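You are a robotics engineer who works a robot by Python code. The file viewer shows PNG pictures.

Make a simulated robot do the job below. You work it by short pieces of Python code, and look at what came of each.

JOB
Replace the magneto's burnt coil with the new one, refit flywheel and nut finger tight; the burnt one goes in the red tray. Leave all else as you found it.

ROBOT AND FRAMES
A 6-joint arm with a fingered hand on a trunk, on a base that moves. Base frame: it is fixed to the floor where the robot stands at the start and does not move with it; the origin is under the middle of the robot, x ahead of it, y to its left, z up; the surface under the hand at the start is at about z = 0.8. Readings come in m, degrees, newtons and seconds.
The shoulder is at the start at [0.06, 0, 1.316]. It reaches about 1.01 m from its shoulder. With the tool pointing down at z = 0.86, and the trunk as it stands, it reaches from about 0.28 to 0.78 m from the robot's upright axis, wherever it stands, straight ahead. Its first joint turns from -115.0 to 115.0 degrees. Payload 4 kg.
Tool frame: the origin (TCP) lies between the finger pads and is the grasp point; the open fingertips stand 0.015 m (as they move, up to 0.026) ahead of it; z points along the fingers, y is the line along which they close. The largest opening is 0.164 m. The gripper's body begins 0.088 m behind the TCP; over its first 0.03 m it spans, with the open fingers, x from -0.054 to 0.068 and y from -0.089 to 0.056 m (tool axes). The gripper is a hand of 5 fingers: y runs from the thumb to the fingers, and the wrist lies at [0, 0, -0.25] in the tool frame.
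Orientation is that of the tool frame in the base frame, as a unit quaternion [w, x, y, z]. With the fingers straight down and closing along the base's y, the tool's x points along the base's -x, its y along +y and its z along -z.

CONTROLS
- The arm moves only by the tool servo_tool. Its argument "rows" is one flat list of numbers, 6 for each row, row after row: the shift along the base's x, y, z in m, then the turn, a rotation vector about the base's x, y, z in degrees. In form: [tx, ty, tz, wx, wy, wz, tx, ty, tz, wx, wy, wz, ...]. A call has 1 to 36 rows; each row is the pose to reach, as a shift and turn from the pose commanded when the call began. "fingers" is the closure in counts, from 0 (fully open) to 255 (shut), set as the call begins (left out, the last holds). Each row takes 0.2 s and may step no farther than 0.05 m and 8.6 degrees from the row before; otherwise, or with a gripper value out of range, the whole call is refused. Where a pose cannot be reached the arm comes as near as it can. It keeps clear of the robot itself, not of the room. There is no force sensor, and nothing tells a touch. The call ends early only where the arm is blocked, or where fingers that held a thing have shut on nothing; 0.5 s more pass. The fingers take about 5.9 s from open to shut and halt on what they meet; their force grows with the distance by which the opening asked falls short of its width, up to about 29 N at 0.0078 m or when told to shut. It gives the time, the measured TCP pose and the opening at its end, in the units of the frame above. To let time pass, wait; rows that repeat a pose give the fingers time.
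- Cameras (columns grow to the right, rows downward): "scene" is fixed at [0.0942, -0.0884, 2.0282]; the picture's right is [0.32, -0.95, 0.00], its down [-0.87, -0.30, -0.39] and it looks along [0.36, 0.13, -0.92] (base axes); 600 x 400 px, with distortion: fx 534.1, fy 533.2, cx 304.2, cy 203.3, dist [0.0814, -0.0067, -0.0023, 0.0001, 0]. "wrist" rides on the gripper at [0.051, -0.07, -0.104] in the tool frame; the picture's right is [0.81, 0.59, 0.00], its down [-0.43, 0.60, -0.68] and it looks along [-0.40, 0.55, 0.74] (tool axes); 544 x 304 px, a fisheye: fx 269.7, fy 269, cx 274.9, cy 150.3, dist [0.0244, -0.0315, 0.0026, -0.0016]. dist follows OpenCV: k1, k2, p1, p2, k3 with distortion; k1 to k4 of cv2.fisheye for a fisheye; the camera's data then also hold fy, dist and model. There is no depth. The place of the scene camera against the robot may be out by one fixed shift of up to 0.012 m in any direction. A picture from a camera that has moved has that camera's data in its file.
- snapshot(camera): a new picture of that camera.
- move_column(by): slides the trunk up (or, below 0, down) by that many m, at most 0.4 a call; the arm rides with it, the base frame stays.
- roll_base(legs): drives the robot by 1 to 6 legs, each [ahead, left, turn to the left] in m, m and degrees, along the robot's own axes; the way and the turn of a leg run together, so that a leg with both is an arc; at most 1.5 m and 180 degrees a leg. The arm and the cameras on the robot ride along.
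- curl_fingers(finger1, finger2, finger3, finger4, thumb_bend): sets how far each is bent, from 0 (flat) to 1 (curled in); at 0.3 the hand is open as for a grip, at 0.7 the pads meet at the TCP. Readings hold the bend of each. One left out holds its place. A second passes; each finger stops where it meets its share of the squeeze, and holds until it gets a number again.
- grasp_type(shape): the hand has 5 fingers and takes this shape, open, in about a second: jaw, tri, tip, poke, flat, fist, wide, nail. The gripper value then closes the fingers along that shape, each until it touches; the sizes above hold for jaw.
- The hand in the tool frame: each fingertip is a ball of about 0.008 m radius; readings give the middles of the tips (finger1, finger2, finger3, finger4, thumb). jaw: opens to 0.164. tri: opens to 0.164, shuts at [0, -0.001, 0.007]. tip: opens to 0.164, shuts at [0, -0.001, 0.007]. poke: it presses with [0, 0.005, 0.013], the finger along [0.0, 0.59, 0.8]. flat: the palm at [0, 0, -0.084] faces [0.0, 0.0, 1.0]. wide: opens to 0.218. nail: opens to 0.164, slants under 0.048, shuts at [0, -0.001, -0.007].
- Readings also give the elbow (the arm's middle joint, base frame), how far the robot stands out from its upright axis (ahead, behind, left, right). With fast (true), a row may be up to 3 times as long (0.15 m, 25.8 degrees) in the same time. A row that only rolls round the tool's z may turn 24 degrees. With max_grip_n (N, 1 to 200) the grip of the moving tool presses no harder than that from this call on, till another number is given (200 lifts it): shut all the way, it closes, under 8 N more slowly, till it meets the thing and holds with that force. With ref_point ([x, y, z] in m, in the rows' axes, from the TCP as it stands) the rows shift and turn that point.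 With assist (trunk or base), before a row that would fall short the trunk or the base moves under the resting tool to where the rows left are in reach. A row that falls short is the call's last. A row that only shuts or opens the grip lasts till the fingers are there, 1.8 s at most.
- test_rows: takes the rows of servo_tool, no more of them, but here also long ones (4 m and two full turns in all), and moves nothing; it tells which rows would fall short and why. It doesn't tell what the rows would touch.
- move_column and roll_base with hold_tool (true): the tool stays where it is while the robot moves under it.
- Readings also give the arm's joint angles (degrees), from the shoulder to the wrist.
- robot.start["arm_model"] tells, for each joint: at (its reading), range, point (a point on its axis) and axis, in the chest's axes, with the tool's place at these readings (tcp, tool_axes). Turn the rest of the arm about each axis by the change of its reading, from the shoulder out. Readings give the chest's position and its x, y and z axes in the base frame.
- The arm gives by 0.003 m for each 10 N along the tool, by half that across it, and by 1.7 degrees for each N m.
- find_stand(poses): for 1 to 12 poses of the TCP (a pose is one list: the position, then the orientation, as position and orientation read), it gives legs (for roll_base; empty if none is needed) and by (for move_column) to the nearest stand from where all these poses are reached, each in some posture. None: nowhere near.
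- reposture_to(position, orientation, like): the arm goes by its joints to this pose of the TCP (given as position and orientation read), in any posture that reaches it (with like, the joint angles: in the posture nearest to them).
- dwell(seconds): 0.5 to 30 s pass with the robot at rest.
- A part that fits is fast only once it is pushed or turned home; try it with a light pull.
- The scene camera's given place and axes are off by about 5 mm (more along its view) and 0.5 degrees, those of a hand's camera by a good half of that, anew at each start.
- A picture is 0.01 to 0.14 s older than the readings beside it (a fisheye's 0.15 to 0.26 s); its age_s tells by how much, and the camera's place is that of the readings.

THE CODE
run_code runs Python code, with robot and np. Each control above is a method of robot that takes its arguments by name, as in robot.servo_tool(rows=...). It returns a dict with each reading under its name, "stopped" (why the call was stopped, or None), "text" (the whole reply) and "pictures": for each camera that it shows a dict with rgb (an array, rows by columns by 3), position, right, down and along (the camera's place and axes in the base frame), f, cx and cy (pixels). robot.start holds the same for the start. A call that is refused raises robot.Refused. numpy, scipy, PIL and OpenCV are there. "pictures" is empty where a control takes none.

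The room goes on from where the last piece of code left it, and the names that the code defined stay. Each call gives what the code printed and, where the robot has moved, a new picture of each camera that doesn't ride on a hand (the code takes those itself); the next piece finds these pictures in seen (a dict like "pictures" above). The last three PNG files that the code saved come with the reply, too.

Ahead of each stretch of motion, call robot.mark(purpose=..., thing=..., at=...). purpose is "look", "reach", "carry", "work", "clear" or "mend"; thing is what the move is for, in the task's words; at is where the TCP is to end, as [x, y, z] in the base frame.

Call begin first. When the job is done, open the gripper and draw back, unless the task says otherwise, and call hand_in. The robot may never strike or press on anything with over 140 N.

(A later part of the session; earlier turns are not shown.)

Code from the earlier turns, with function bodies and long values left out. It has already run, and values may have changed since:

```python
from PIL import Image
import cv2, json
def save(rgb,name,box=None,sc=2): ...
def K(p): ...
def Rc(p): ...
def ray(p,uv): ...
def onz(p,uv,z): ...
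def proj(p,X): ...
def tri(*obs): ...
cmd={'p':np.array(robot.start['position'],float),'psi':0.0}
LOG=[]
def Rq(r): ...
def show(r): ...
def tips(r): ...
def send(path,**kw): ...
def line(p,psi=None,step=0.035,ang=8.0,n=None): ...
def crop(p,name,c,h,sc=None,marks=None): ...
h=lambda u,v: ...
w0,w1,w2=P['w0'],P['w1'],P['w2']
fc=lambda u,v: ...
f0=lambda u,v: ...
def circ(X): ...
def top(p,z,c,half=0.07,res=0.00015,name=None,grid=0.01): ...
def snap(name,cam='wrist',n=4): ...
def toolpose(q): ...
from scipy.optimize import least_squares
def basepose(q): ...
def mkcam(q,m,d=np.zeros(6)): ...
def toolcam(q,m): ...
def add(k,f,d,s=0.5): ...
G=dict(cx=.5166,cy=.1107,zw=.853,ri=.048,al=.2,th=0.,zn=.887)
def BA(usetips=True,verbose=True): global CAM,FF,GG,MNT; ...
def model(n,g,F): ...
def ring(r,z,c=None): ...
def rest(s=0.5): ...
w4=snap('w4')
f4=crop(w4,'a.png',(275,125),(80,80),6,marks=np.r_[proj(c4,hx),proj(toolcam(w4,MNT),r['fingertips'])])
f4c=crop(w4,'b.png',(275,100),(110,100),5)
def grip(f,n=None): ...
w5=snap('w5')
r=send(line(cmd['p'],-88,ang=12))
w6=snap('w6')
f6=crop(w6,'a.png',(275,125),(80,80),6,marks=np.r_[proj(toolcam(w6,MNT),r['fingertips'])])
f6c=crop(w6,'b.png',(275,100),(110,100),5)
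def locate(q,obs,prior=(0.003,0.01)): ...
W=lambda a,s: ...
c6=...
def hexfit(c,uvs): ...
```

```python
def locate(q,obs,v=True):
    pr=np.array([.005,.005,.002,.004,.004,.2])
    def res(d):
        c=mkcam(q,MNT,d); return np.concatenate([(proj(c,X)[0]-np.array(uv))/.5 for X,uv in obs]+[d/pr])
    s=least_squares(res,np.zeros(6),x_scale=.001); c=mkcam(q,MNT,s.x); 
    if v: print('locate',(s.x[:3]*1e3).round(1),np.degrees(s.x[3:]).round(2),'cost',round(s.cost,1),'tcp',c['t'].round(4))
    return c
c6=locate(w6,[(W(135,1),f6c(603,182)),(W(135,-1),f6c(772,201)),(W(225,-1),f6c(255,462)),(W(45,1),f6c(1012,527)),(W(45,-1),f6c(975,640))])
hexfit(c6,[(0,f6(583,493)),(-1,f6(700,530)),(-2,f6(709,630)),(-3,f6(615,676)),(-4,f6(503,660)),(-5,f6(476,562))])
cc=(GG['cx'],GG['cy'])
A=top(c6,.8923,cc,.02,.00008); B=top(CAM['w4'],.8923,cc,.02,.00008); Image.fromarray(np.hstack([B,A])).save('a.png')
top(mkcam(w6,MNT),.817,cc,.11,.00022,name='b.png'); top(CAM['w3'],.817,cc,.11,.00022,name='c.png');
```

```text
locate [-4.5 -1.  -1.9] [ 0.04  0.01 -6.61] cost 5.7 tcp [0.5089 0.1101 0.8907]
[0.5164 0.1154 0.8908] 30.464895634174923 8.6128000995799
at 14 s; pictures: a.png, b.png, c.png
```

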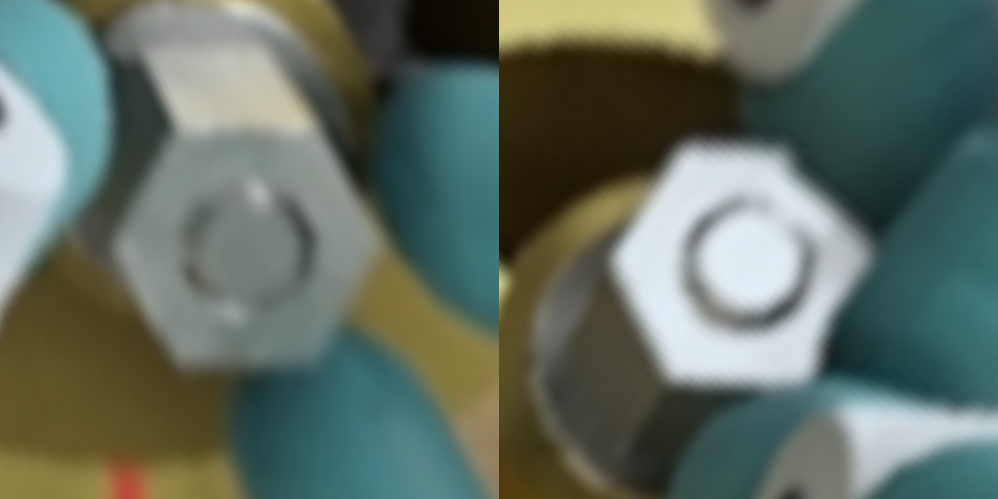

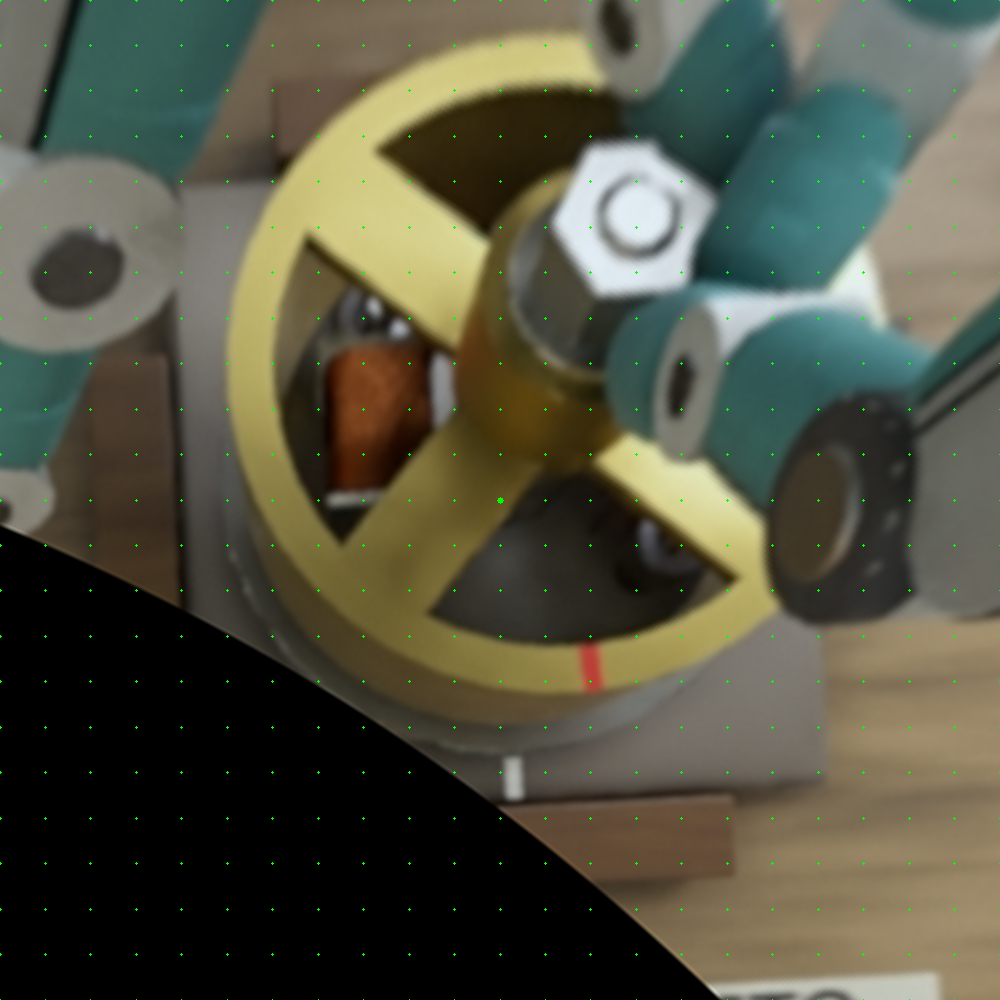

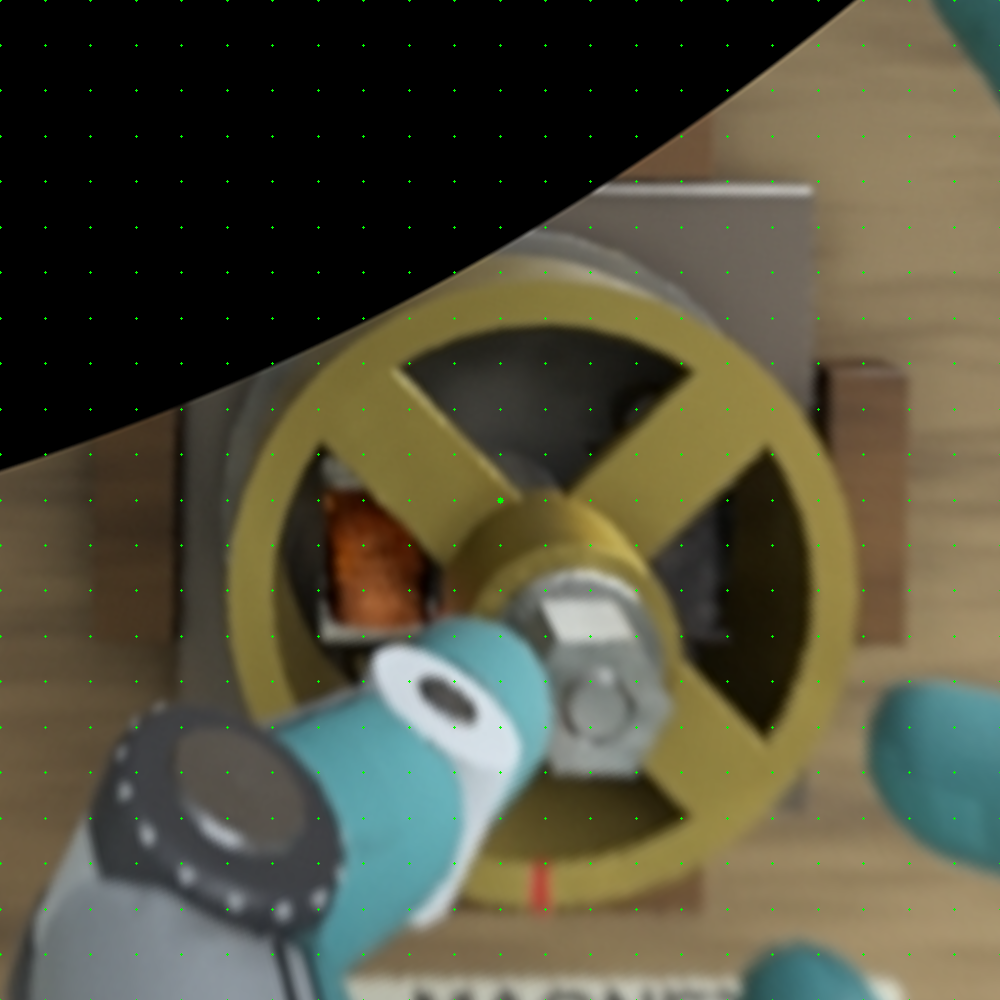

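```python
robot.mark(purpose='mend',thing='flywheel nut',at=[0.5165,0.116,0.8945])
r=grip(190)
w7=snap('w7')
f7c=crop(w7,'a.png',(275,100),(110,100),5)
top(mkcam(w7,MNT),.817,cc,.11,.00022,name='b.png');
save(w7['rgb'],'c.png',None,2)
```

```text
t 15.3 pos [0.5147, 0.1145, 0.8952] cmd [0.518  0.116  0.8938] -88.0 rerr [-0.17  0.32  0.11] w 0.0437 j [-14.2, 50.1, 0.0, 110.1, 0.1, 20.1, 12.0] stop None
[[0.1133, -0.036, -0.0116], [0.0181, 0.024, 0.0068], [-0.0166, 0.0245, 0.0073], [-0.1119, -0.0358, -0.0105], [0.0001, -0.0295, 0.0062]] [0.0, 0.59, 0.59, 0.0, 0.59]
a.png origin 165 0 scale 5
at 15 s; pictures: scene, a.png, b.png, c.png
```

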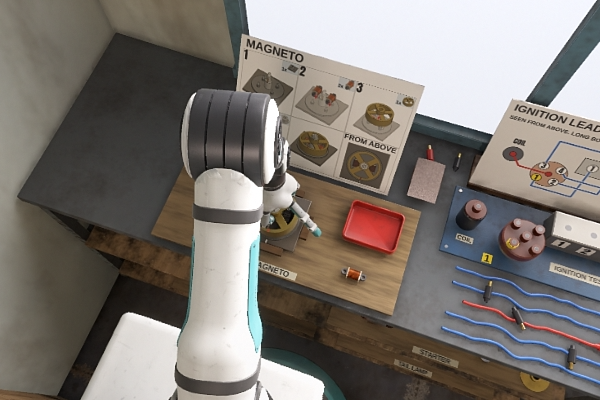

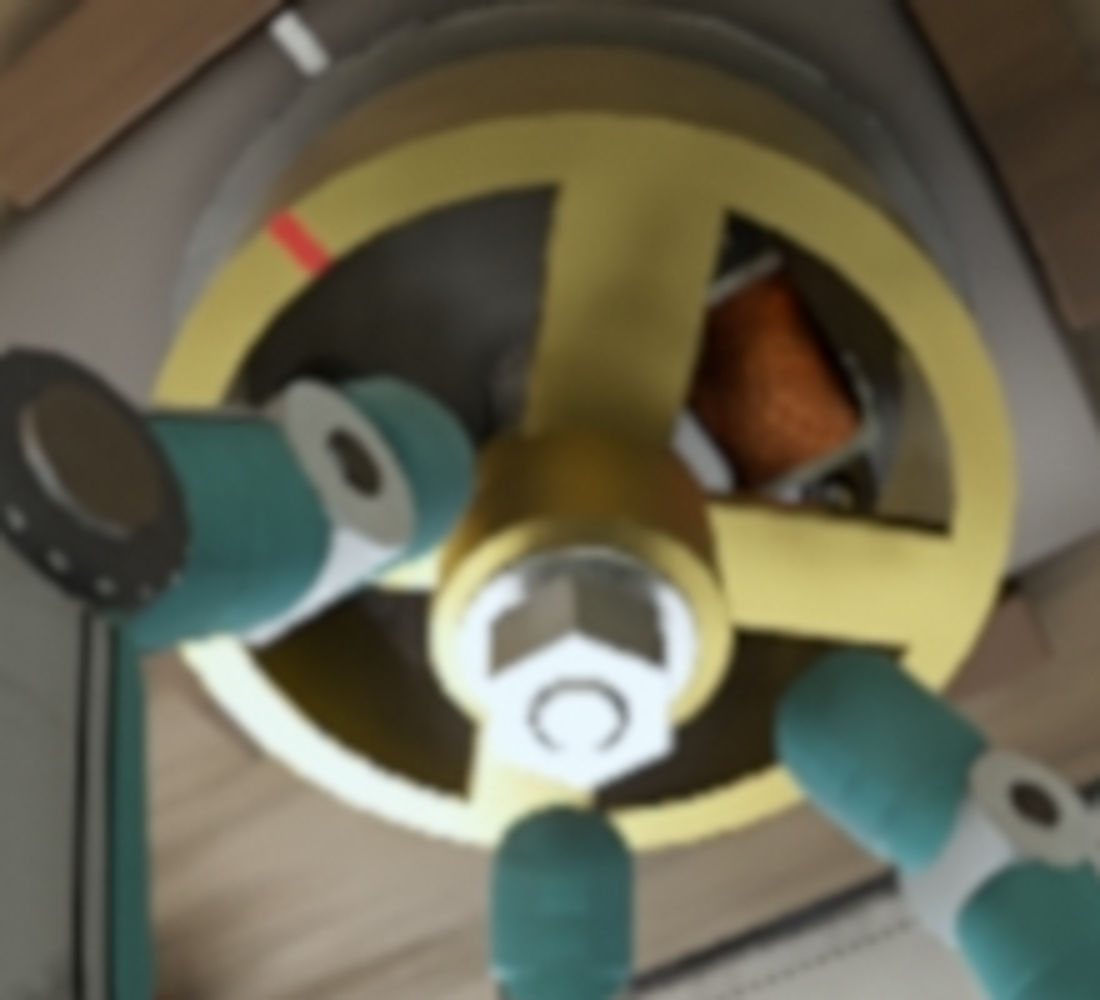

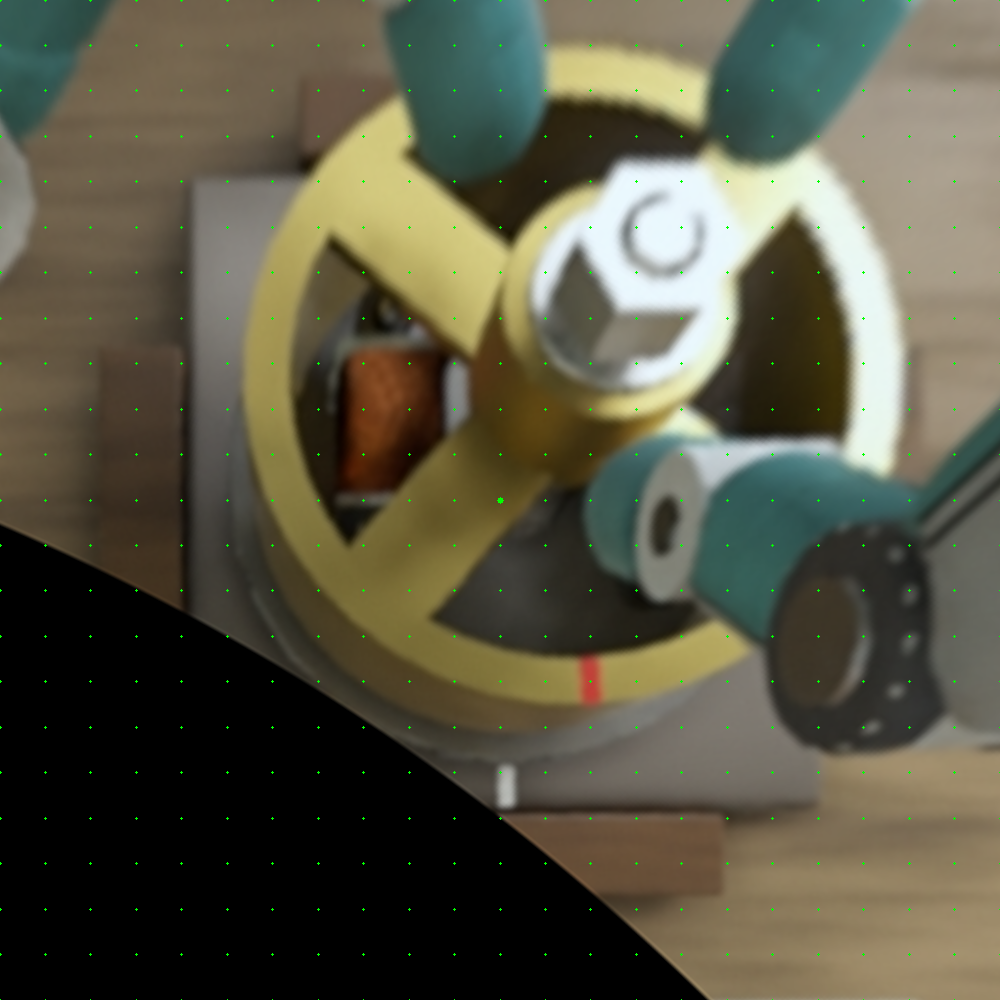

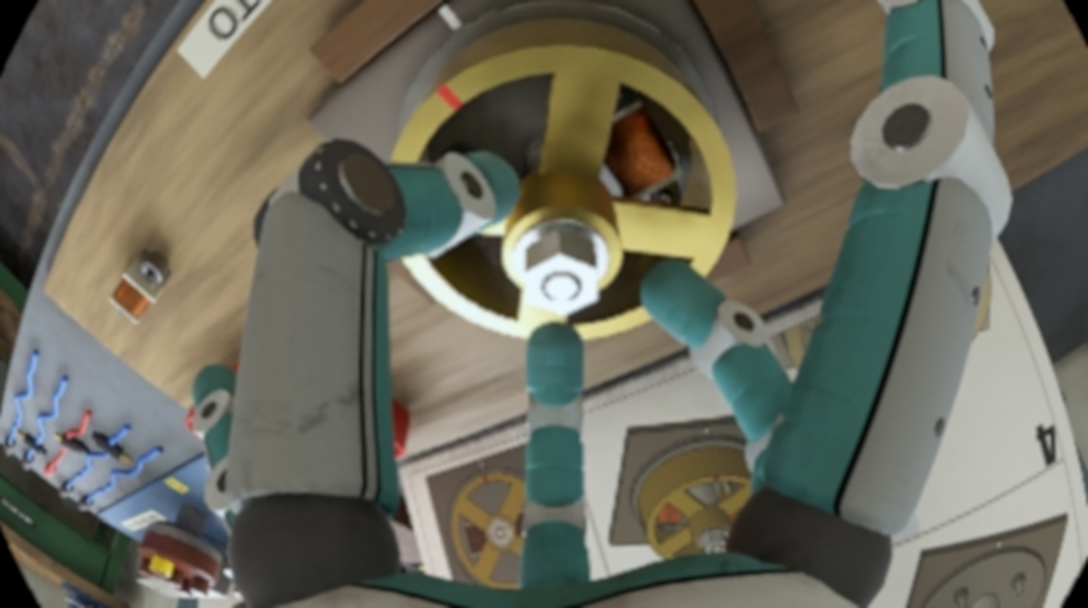

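```python
_m1=model
def model(n,g,F):
    if not isinstance(n,str) and n[0]=='win2':
        a=np.radians(n[1])+n[2]*g['al']+g['th2']; return np.array([g['cx']+g['ri']*np.cos(a),g['cy']+g['ri']*np.sin(a),g['zw']])
    if not isinstance(n,str) and n[0]=='hex2':
        a=np.radians(n[1])+g['hth2']; return np.array([g['cx']+g['hr']*np.cos(a),g['cy']+g['hr']*np.sin(a),g[n[2]]])
    return _m1(n,g,F)
G.update(th2=.06,hth2=0.)
add('w7',f7c,{('win2',135,1):(562,183),('win2',135,-1):(727,208),('win2',45,1):(951,538),('win2',45,-1):(910,649),('win2',315,-1):(469,800),('ax','zn'):(579,717),('hex2',154,'ht'):(576,633),('hex2',154,'hb'):(573,576),('hex2',94,'ht'):(667,671),('hex2',94,'hb'):(660,612),('hex2',214,'ht'):(490,678),('hex2',214,'hb'):(491,622)})
BA(False);BA(True)
def gray(p): 
    g=cv2.cvtColor(np.clip(p['rgb'],0,255).astype(np.uint8),cv2.COLOR_RGB2GRAY); return g
def match(a,b,uv,guess,hw=10,sr=14):
    A=gray(a);B=gray(b);u,v=map(int,uv);U,V=map(int,guess)
    T=A[v-hw:v+hw+1,u-hw:u+hw+1]; x0=max(U-hw-sr,0);y0=max(V-hw-sr,0);S=B[y0:V+hw+sr+1,x0:U+hw+sr+1]
    M=cv2.matchTemplate(S,T,cv2.TM_CCOEFF_NORMED); M2=cv2.resize(M,None,fx=8,fy=8,interpolation=cv2.INTER_CUBIC); _,mx,_,l=cv2.minMaxLoc(M2)
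    return (u,v),(x0+hw+(l[0]+.5)/8-.5,y0+hw+(l[1]+.5)/8-.5),mx
ob=[]
for uv,z in [((75,136),.829),((81,283),.86),((104,14),.813),((170,35),.82),((225,13),.817),((226,48),.8595),((280,143),.892),((522,222),.87),((276,37),.8595),((25,146),.813),((354,107),.8595)]:
    a,b,m=match(w7,w6,uv,(uv[0]+10,uv[1]),8); 
    if m>.75: ob.append((onz(CAM['w7'],a,z),b))
    print(a,np.round(b,1),round(m,2))
c6=locate(w6,ob)
```

```text
cost 78.8 n 106 mount mm [ 2.  -4.1 -0.1] [-0.3  -0.19 -0.16] sd [0.8 0.8 3. ]
{'cx': (0.5177, 0.0005), 'cy': (0.1158, 0.0005), 'zw': (0.86, 0.0033), 'ri': (0.0468, 0.0004), 'al': (0.197, 0.002), 'th': (-0.0031, 0.0044), 'zn': (0.8919, 0.0032), 'hth': (-0.0587, 0.0084), 'hr': (0.0109, 0.0001), 'ht': (0.8922, 0.0032), 'hb': (0.882, 0.0032), 'th2': (0.0522, 0.0053), 'hth2': (-0.0614, 0.0149)}
{'bf': [0.6483, -0.2123, 0.8128], 'eL': [0.4411, -0.0814, 0.8294], 'eR': [0.4418, -0.1267, 0.828], 'lab1': [0.406, 0.0239, 0.8139], 'pc': [0.5854, 0.0469, 0.8169]}
w0 tcp-cmd [-1.2 -0.1 -0.6]
w1 tcp-cmd [-1.9  0.1  0.6]
w2 tcp-cmd [-1.  1.  0.]
w3 tcp-cmd [-1.7 -0.3  1.3]
w4 tcp-cmd [-1.6 -0.1  0.6]
w7 tcp-cmd [-4.  -1.   0.6]
big [('w3', ('win', 45, -1), array([-2.8,  0.1])), ('w3', 'bf', array([ 2.1, -0.3])), ('w0', ('ax', 'zn'), array([-0.1,  2.2])), ('w0', ('win', 225, 1), array([ 2.5, -0.4])), ('w3', ('hex', 34, 'ht'), array([-0.1, -2.2])), ('w3', ('hex', -146, 'ht'), array([ 2.1, -2. ])), ('w3', ('hex', 154, 'ht'), array([2.6, 0.9])), ('w2', ('hex', 94, 'ht'), array([2.9, 0. ])), ('w2', ('hex', 34, 'ht'), array([2.7, 1.6])), ('w2', ('hex', 154, 'ht'), array([ 0.6, -2.3]))]
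cost 89.5 n 126 mount mm [ 1.1 -4.1 -1.1] [-0.28 -0.13 -0.27] sd [0.5 0.5 0.8]
{'cx': (0.5173, 0.0004), 'cy': (0.1158, 0.0004), 'zw': (0.8613, 0.0009), 'ri': (0.0466, 0.0003), 'al': (0.197, 0.002), 'th': (-0.0012, 0.0041), 'zn': (0.8932, 0.0008), 'hth': (-0.0567, 0.0082), 'hr': (0.0109, 0.0001), 'ht': (0.8935, 0.0008), 'hb': (0.8833, 0.0008), 'th2': (0.0539, 0.0051), 'hth2': (-0.0587, 0.0148)}
{'bf': [0.6482, -0.212, 0.814], 'eL': [0.441, -0.0818, 0.831], 'eR': [0.4418, -0.127, 0.8295], 'lab1': [0.4061, 0.0238, 0.8152], 'pc': [0.585, 0.0469, 0.818]}
w0 tcp-cmd [-1.2 -0.1 -0.5]
w1 tcp-cmd [-1.9  0.2  0.6]
w2 tcp-cmd [-0.8  1.  -0. ]
w3 tcp-cmd [-1.7 -0.7  1.3]
w4 tcp-cmd [-1.6 -0.5  0.7]
w7 tcp-cmd [-4.1 -0.5  0.5]
big [('w3', ('win', 45, -1), array([-2.8,  0.1])), ('w0', ('ax', 'zn'), array([-0.1,  2.3])), ('w0', ('win', 225, 1), array([ 2.5, -0.3])), ('w3', ('hex', 34, 'ht'), array([-0. , -2.2])), ('w3', ('hex', -146, 'ht'), array([ 2.1, -2. ])), ('w3', ('hex', 154, 'ht'), array([2.7, 1. ])), ('w2', ('hex', 94, 'ht'), array([ 3., -0.])), ('w2', ('hex', 34, 'ht'), array([2.7, 1.6])), ('w2', ('hex', 154, 'ht'), array([ 0.6, -2.3]))]
[-2.9  0.3 -1.2  2.4  4.4  1.4 -1.1 -0.9 -0.9 -0.8 -1.8 -0.3  0.6 -2.
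 -0.3  0.3  1.   0.9  0.2 -1.7]
(75, 136) [ 84.6 143.7] 1.0
(81, 283) [ 94.6 289.4] 1.0
(104, 14) [108.7  20.3] 1.01
(170, 35) [176.4  39.4] 0.98
(225, 13) [231.1  14.6] 1.0
(226, 48) [233.8  50.2] 0.99
(280, 143) [293.1 143.9] 0.9
(522, 222) [535.3 214.7] 0.98
(276, 37) [284.6  37.3] 0.98
(25, 146) [ 34.3 154.7] 1.0
(354, 107) [365.6 104.7] 1.0
locate [-2.6 -1.3 -0.2] [ 0.01 -0.03 -2.95] cost 3.1 tcp [0.5107 0.1098 0.8923]
at 15 s; pictures: none, as the robot has not moved
```

```python
robot.mark(purpose='mend',thing='flywheel nut',at=[0.5173,0.116,0.896])
r=robot.grasp_type(shape='jaw'); LOG.append((dict(cmd),r)); show(r)
r=send(line([0.5203,0.1162,0.895],-208,n=20),fingers=200)
print(r['fingertips'])
w8=snap('w8')
f8c=crop(w8,'a.png',(275,100),(110,100),5,marks=proj(toolcam(w8,MNT),[[0,0,0.0025]]))
```

```text
t 16.2 pos [0.5148, 0.1144, 0.8953] cmd [0.518  0.116  0.8938] -88.0 rerr [-0.17  0.32 -0.06] w 0.157 j [-14.2, 50.0, 0.0, 110.1, 0.1, 20.1, 12.1] stop None
t 20.6 pos [0.5175, 0.1177, 0.8948] cmd [0.5203 0.1162 0.895 ] -208.0 rerr [ 0.   -0.   -0.24] w 0.0355 j [-14.1, 50.1, 0.0, 109.7, 0.3, 20.2, 132.1] stop None
[[0.0249, -0.0078, 0.0072], [0.0147, 0.0203, 0.0065], [-0.0153, 0.0206, 0.0058], [-0.0244, -0.008, 0.0051], [-0.0002, -0.0263, 0.0073]]
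a.png origin 165 0 scale 5
at 21 s; pictures: scene, a.png
```

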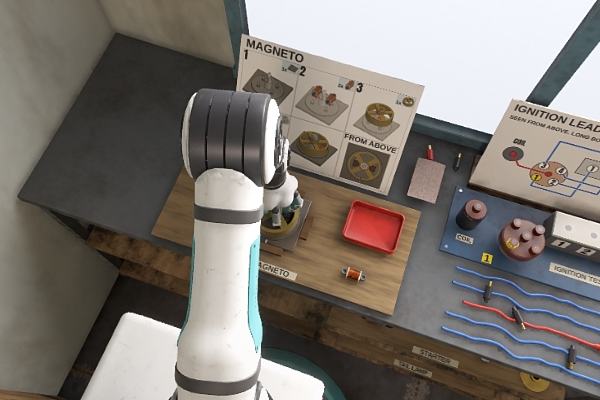

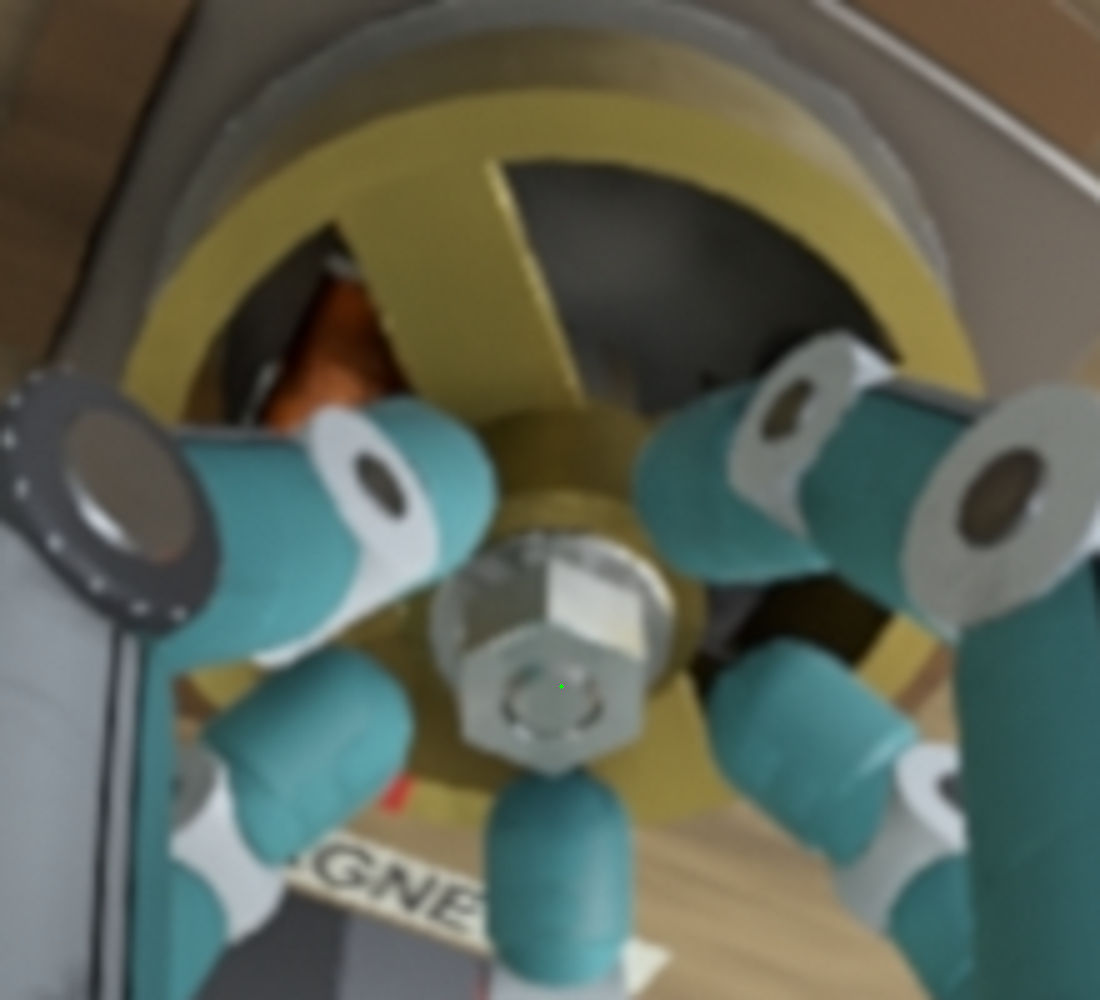

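```python
ob=[]
for uv,z in [((205,18),.818),((350,10),.818),((300,190),.814),((275,15),.8613),((275,80),.8613),((275,96),.881),((195,60),.8613)]:
    try:
        a,b,m=match(w4,w8,uv,(uv[0],uv[1]+2),8,6); print(a,np.round(np.subtract(b,a),1),round(m,2))
    except Exception as e: print(e)
for uv in [(276,112),(276,121),(276,137),(277,151)]:
    a,b,m=match(w4,w8,uv,(uv[0],uv[1]+2),7,6); print(a,np.round(np.subtract(b,a),1),round(m,2))
def z10(p,c,hw=40,sc=7):
    M=np.array([[1/sc,0,c[0]-hw],[0,1/sc,c[1]-hw]]); return cv2.warpAffine(np.clip(p['rgb'],0,255).astype(np.uint8),M,(2*hw*sc,2*hw*sc),flags=cv2.INTER_CUBIC|cv2.WARP_INVERSE_MAP)
Image.fromarray(np.hstack([z10(w4,(276.5,116)),z10(w8,(275,118.3))])).save('a.png')
```

```text
(205, 18) [ 2.6 -0.2] 0.93
(350, 10) [3.4 8.3] 0.98
(300, 190) [-1.4  4.3] 0.64
(275, 15) [-1.3  2.6] 1.0
(275, 80) [-1.3  2.4] 0.97
(275, 96) [-4.1 -4.3] 0.85
(195, 60) [-0.4  1.3] 1.0
(276, 112) [-1.3  3.7] 0.96
(276, 121) [-1.4  2.6] 0.95
(276, 137) [-2.1  2.6] 0.78
(277, 151) [-2.7  2.6] 0.96
at 21 s; pictures: a.png
```

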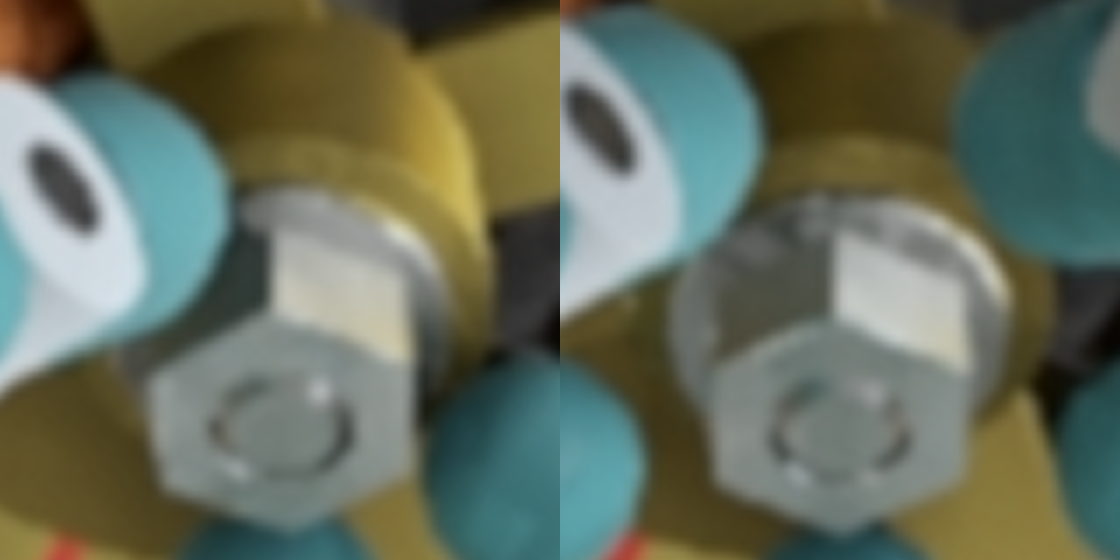

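```python
robot.mark(purpose='work',thing='flywheel nut',at=[0.5173,0.116,0.896])
r=grip(255,12)
w9=snap('w9')
r=send(line([0.5205,0.116,0.8954],-118,ang=12)); print(r['fingertips'])
w10=snap('w10')
Image.fromarray(np.hstack([z10(w9,(277,125),60,5),z10(w10,(277,125),60,5)])).save('a.png')
top(mkcam(w10,MNT),.817,cc,.11,.00022,name='b.png');
```

```text
t 21.9 pos [0.519, 0.1166, 0.8965] cmd [0.5203 0.1162 0.895 ] -208.0 rerr [-0.08  0.14 -0.13] w 0.017 j [-14.1, 50.0, 0.0, 109.7, 0.3, 20.3, 131.9] stop None
[[0.0158, -0.0065, 0.0082], [0.0102, 0.0139, 0.0073], [-0.011, 0.0156, 0.0075], [-0.0181, -0.0067, 0.0083], [0.0003, -0.0162, 0.0077]] [0.65, 0.65, 0.65, 0.64, 0.66]
t 24.0 pos [0.5177, 0.1142, 0.8954] cmd [0.5205 0.116  0.8954] -118.0 rerr [-0.31  0.08  0.01] w 0.0173 j [-14.2, 49.9, 0.0, 110.0, -0.5, 20.1, 42.7] stop None
[[0.0149, 0.0075, 0.0032], [-0.0017, 0.0139, 0.0028], [-0.0124, 0.0054, 0.0022], [-0.0111, -0.0097, 0.0048], [-0.0004, -0.0149, 0.006]]
at 24 s; pictures: scene, a.png, b.png
```

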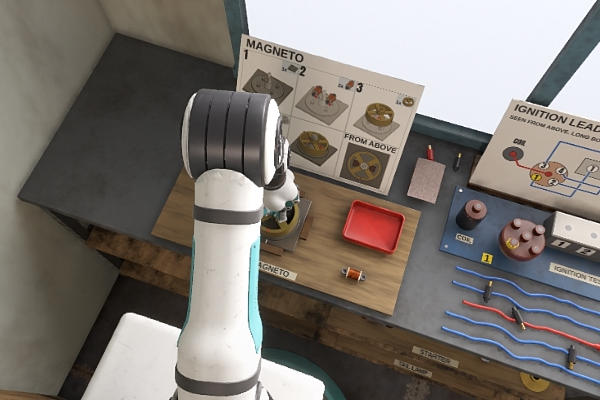

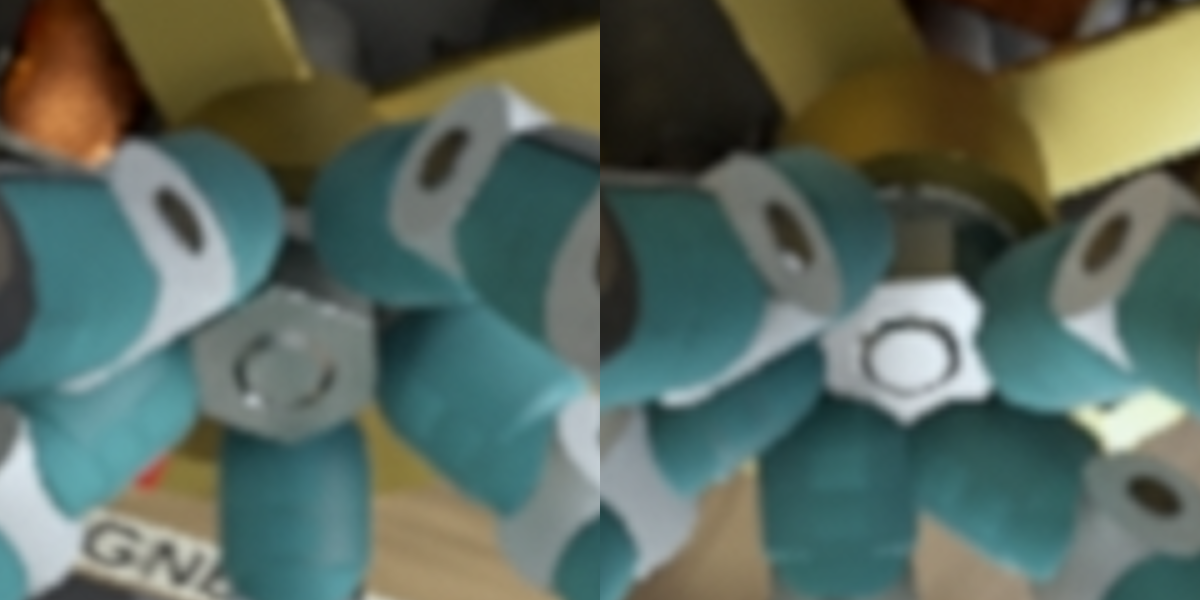

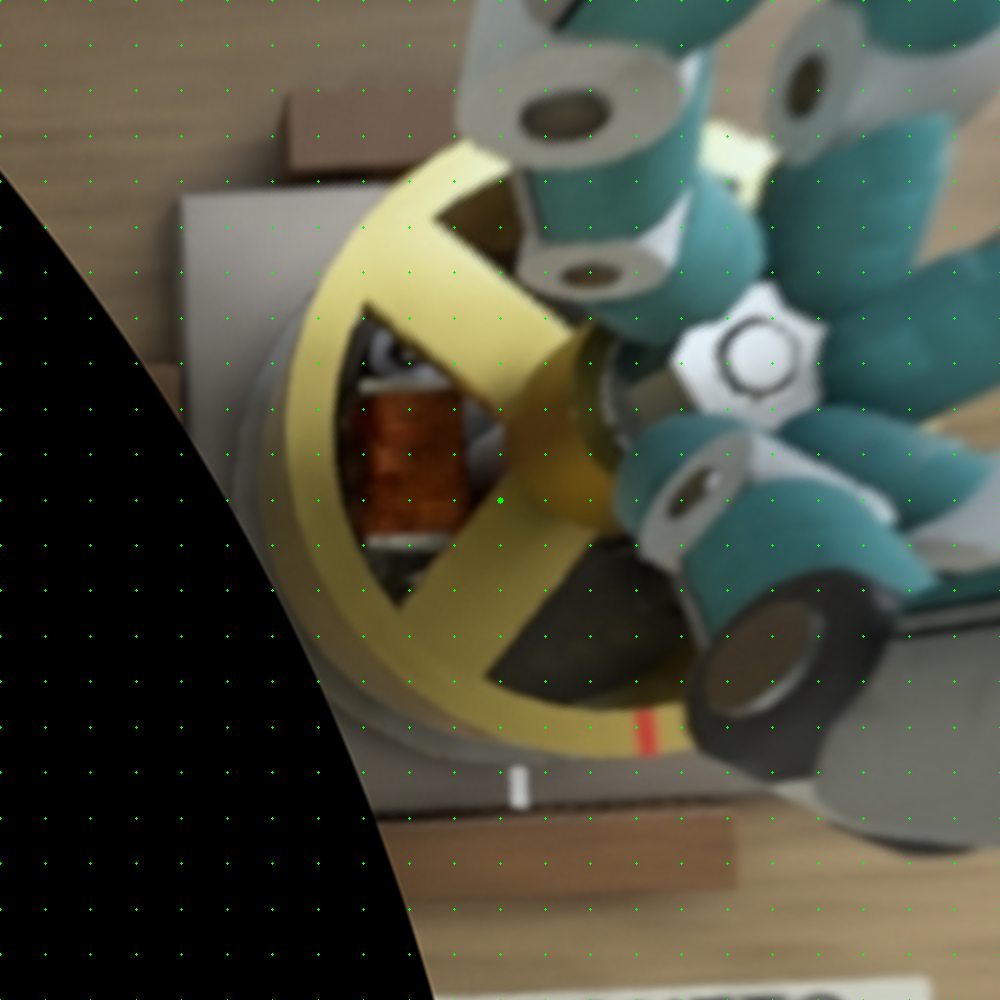

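```python
f10=crop(w10,'a.png',(275,100),(110,100),5)
f10b=crop(w10,'b.png',(278,122),(35,35),14)
save(w10['rgb'],'c.png',None,2)
```

```text
a.png origin 165 0 scale 5
b.png origin 243 87 scale 14
at 24 s; pictures: a.png, b.png, c.png
```

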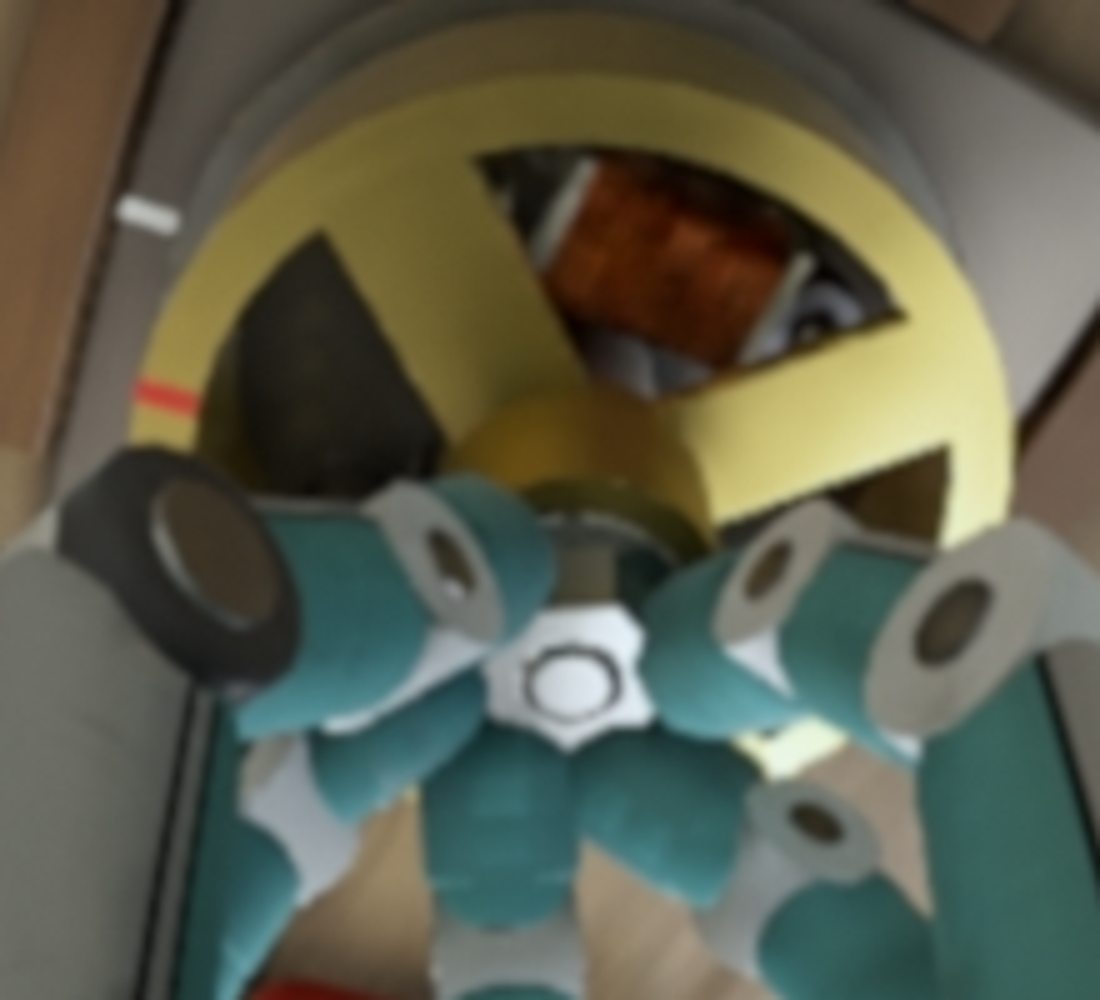

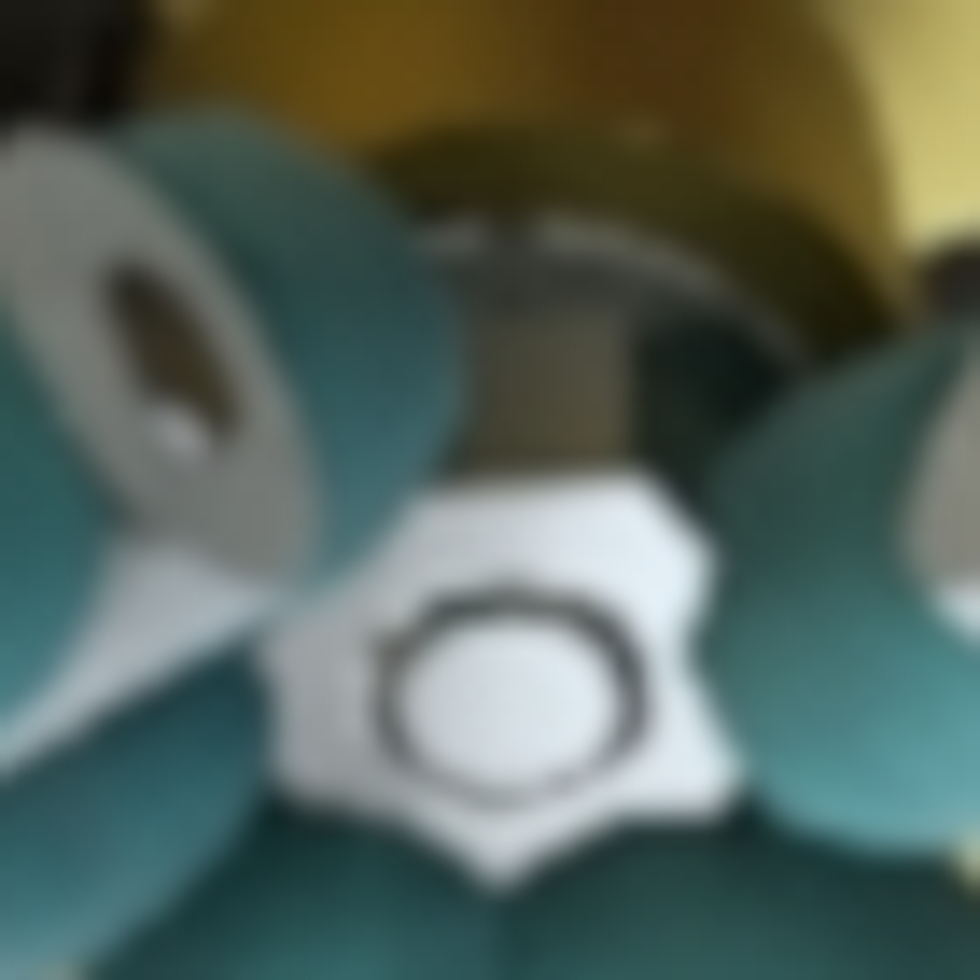

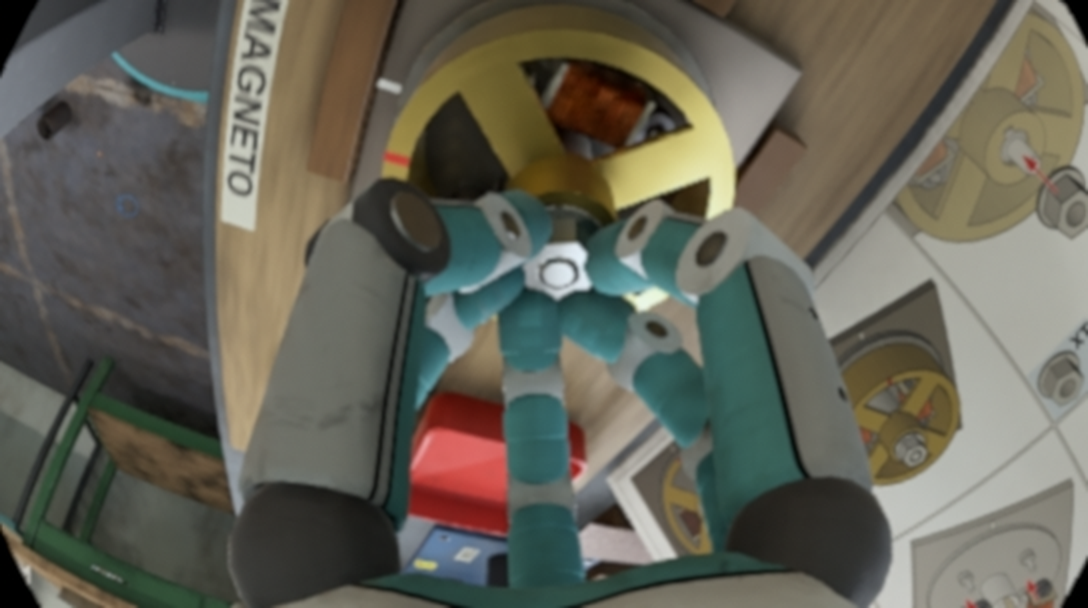

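```python
W2=lambda a,s:model(('win',a,s),GG,FF)
c10=locate(w10,[(W(135,1),f10(325,229)),(W(135,-1),f10(470,157)),(W(45,1),f10(910,318)),(W(45,-1),f10(949,443))])
robot.mark(purpose='work',thing='flywheel nut',at=[0.5173,0.116,0.896])
r=grip(200)
r=send(line([0.5205,0.1165,0.8954],-86,ang=12))
w11=snap('w11')
r=grip(255,12)
w12=snap('w12')
r=send(line(cmd['p'],-111,ang=7)); print(r['fingertips'])
w13=snap('w13')
Image.fromarray(np.hstack([z10(q,(277,125),50,5) for q in (w11,w12,w13)])).save('a.png')
top(mkcam(w11,MNT),.817,cc,.11,.00022,name='b.png');top(mkcam(w13,MNT),.817,cc,.11,.00022,name='c.png');
```

```text
locate [-1.6  0.1  1.1] [-0.01  0.01 -6.41] cost 2.0 tcp [0.5159 0.1144 0.8958]
t 25.5 pos [0.5175, 0.1162, 0.896] cmd [0.5205 0.116  0.8954] -118.0 rerr [-0.2  -0.12  0.01] w 0.0354 j [-14.2, 49.9, 0.0, 110.0, -0.5, 19.9, 42.8] stop None
[[0.0238, -0.0072, 0.0061], [0.014, 0.0195, 0.0056], [-0.0152, 0.0208, 0.0061], [-0.024, -0.0086, 0.0065], [0.0, -0.0263, 0.0076]] [0.62, 0.62, 0.62, 0.62, 0.61]
t 26.5 pos [0.5176, 0.1167, 0.8962] cmd [0.5205 0.1165 0.8954] -86.0 rerr [-0.08  0.08  0.13] w 0.0354 j [-14.2, 50.0, 0.0, 109.7, 0.2, 20.3, 9.9] stop None
t 28.2 pos [0.5187, 0.1182, 0.8975] cmd [0.5205 0.1165 0.8954] -86.0 rerr [-0.01  0.16 -0.19] w 0.0173 j [-14.2, 49.9, 0.0, 109.8, 0.2, 20.4, 10.2] stop None
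[[0.0155, -0.0042, 0.0061], [0.0095, 0.0114, 0.0058], [-0.0077, 0.0118, 0.0061], [-0.014, -0.0036, 0.0054], [0.0, -0.0161, 0.0068]] [0.66, 0.67, 0.67, 0.67, 0.66]
t 29.5 pos [0.5199, 0.1172, 0.8963] cmd [0.5205 0.1165 0.8954] -111.0 rerr [-0.25 -0.04  0.22] w 0.018 j [-14.3, 49.9, 0.0, 109.8, -0.5, 20.3, 35.5] stop None
[[0.0139, -0.0066, 0.0042], [0.0105, 0.009, 0.0061], [-0.0058, 0.0132, 0.0052], [-0.0158, -0.0008, 0.0063], [0.0004, -0.0163, 0.0063]]
at 30 s; pictures: scene, a.png, b.png, c.png
```

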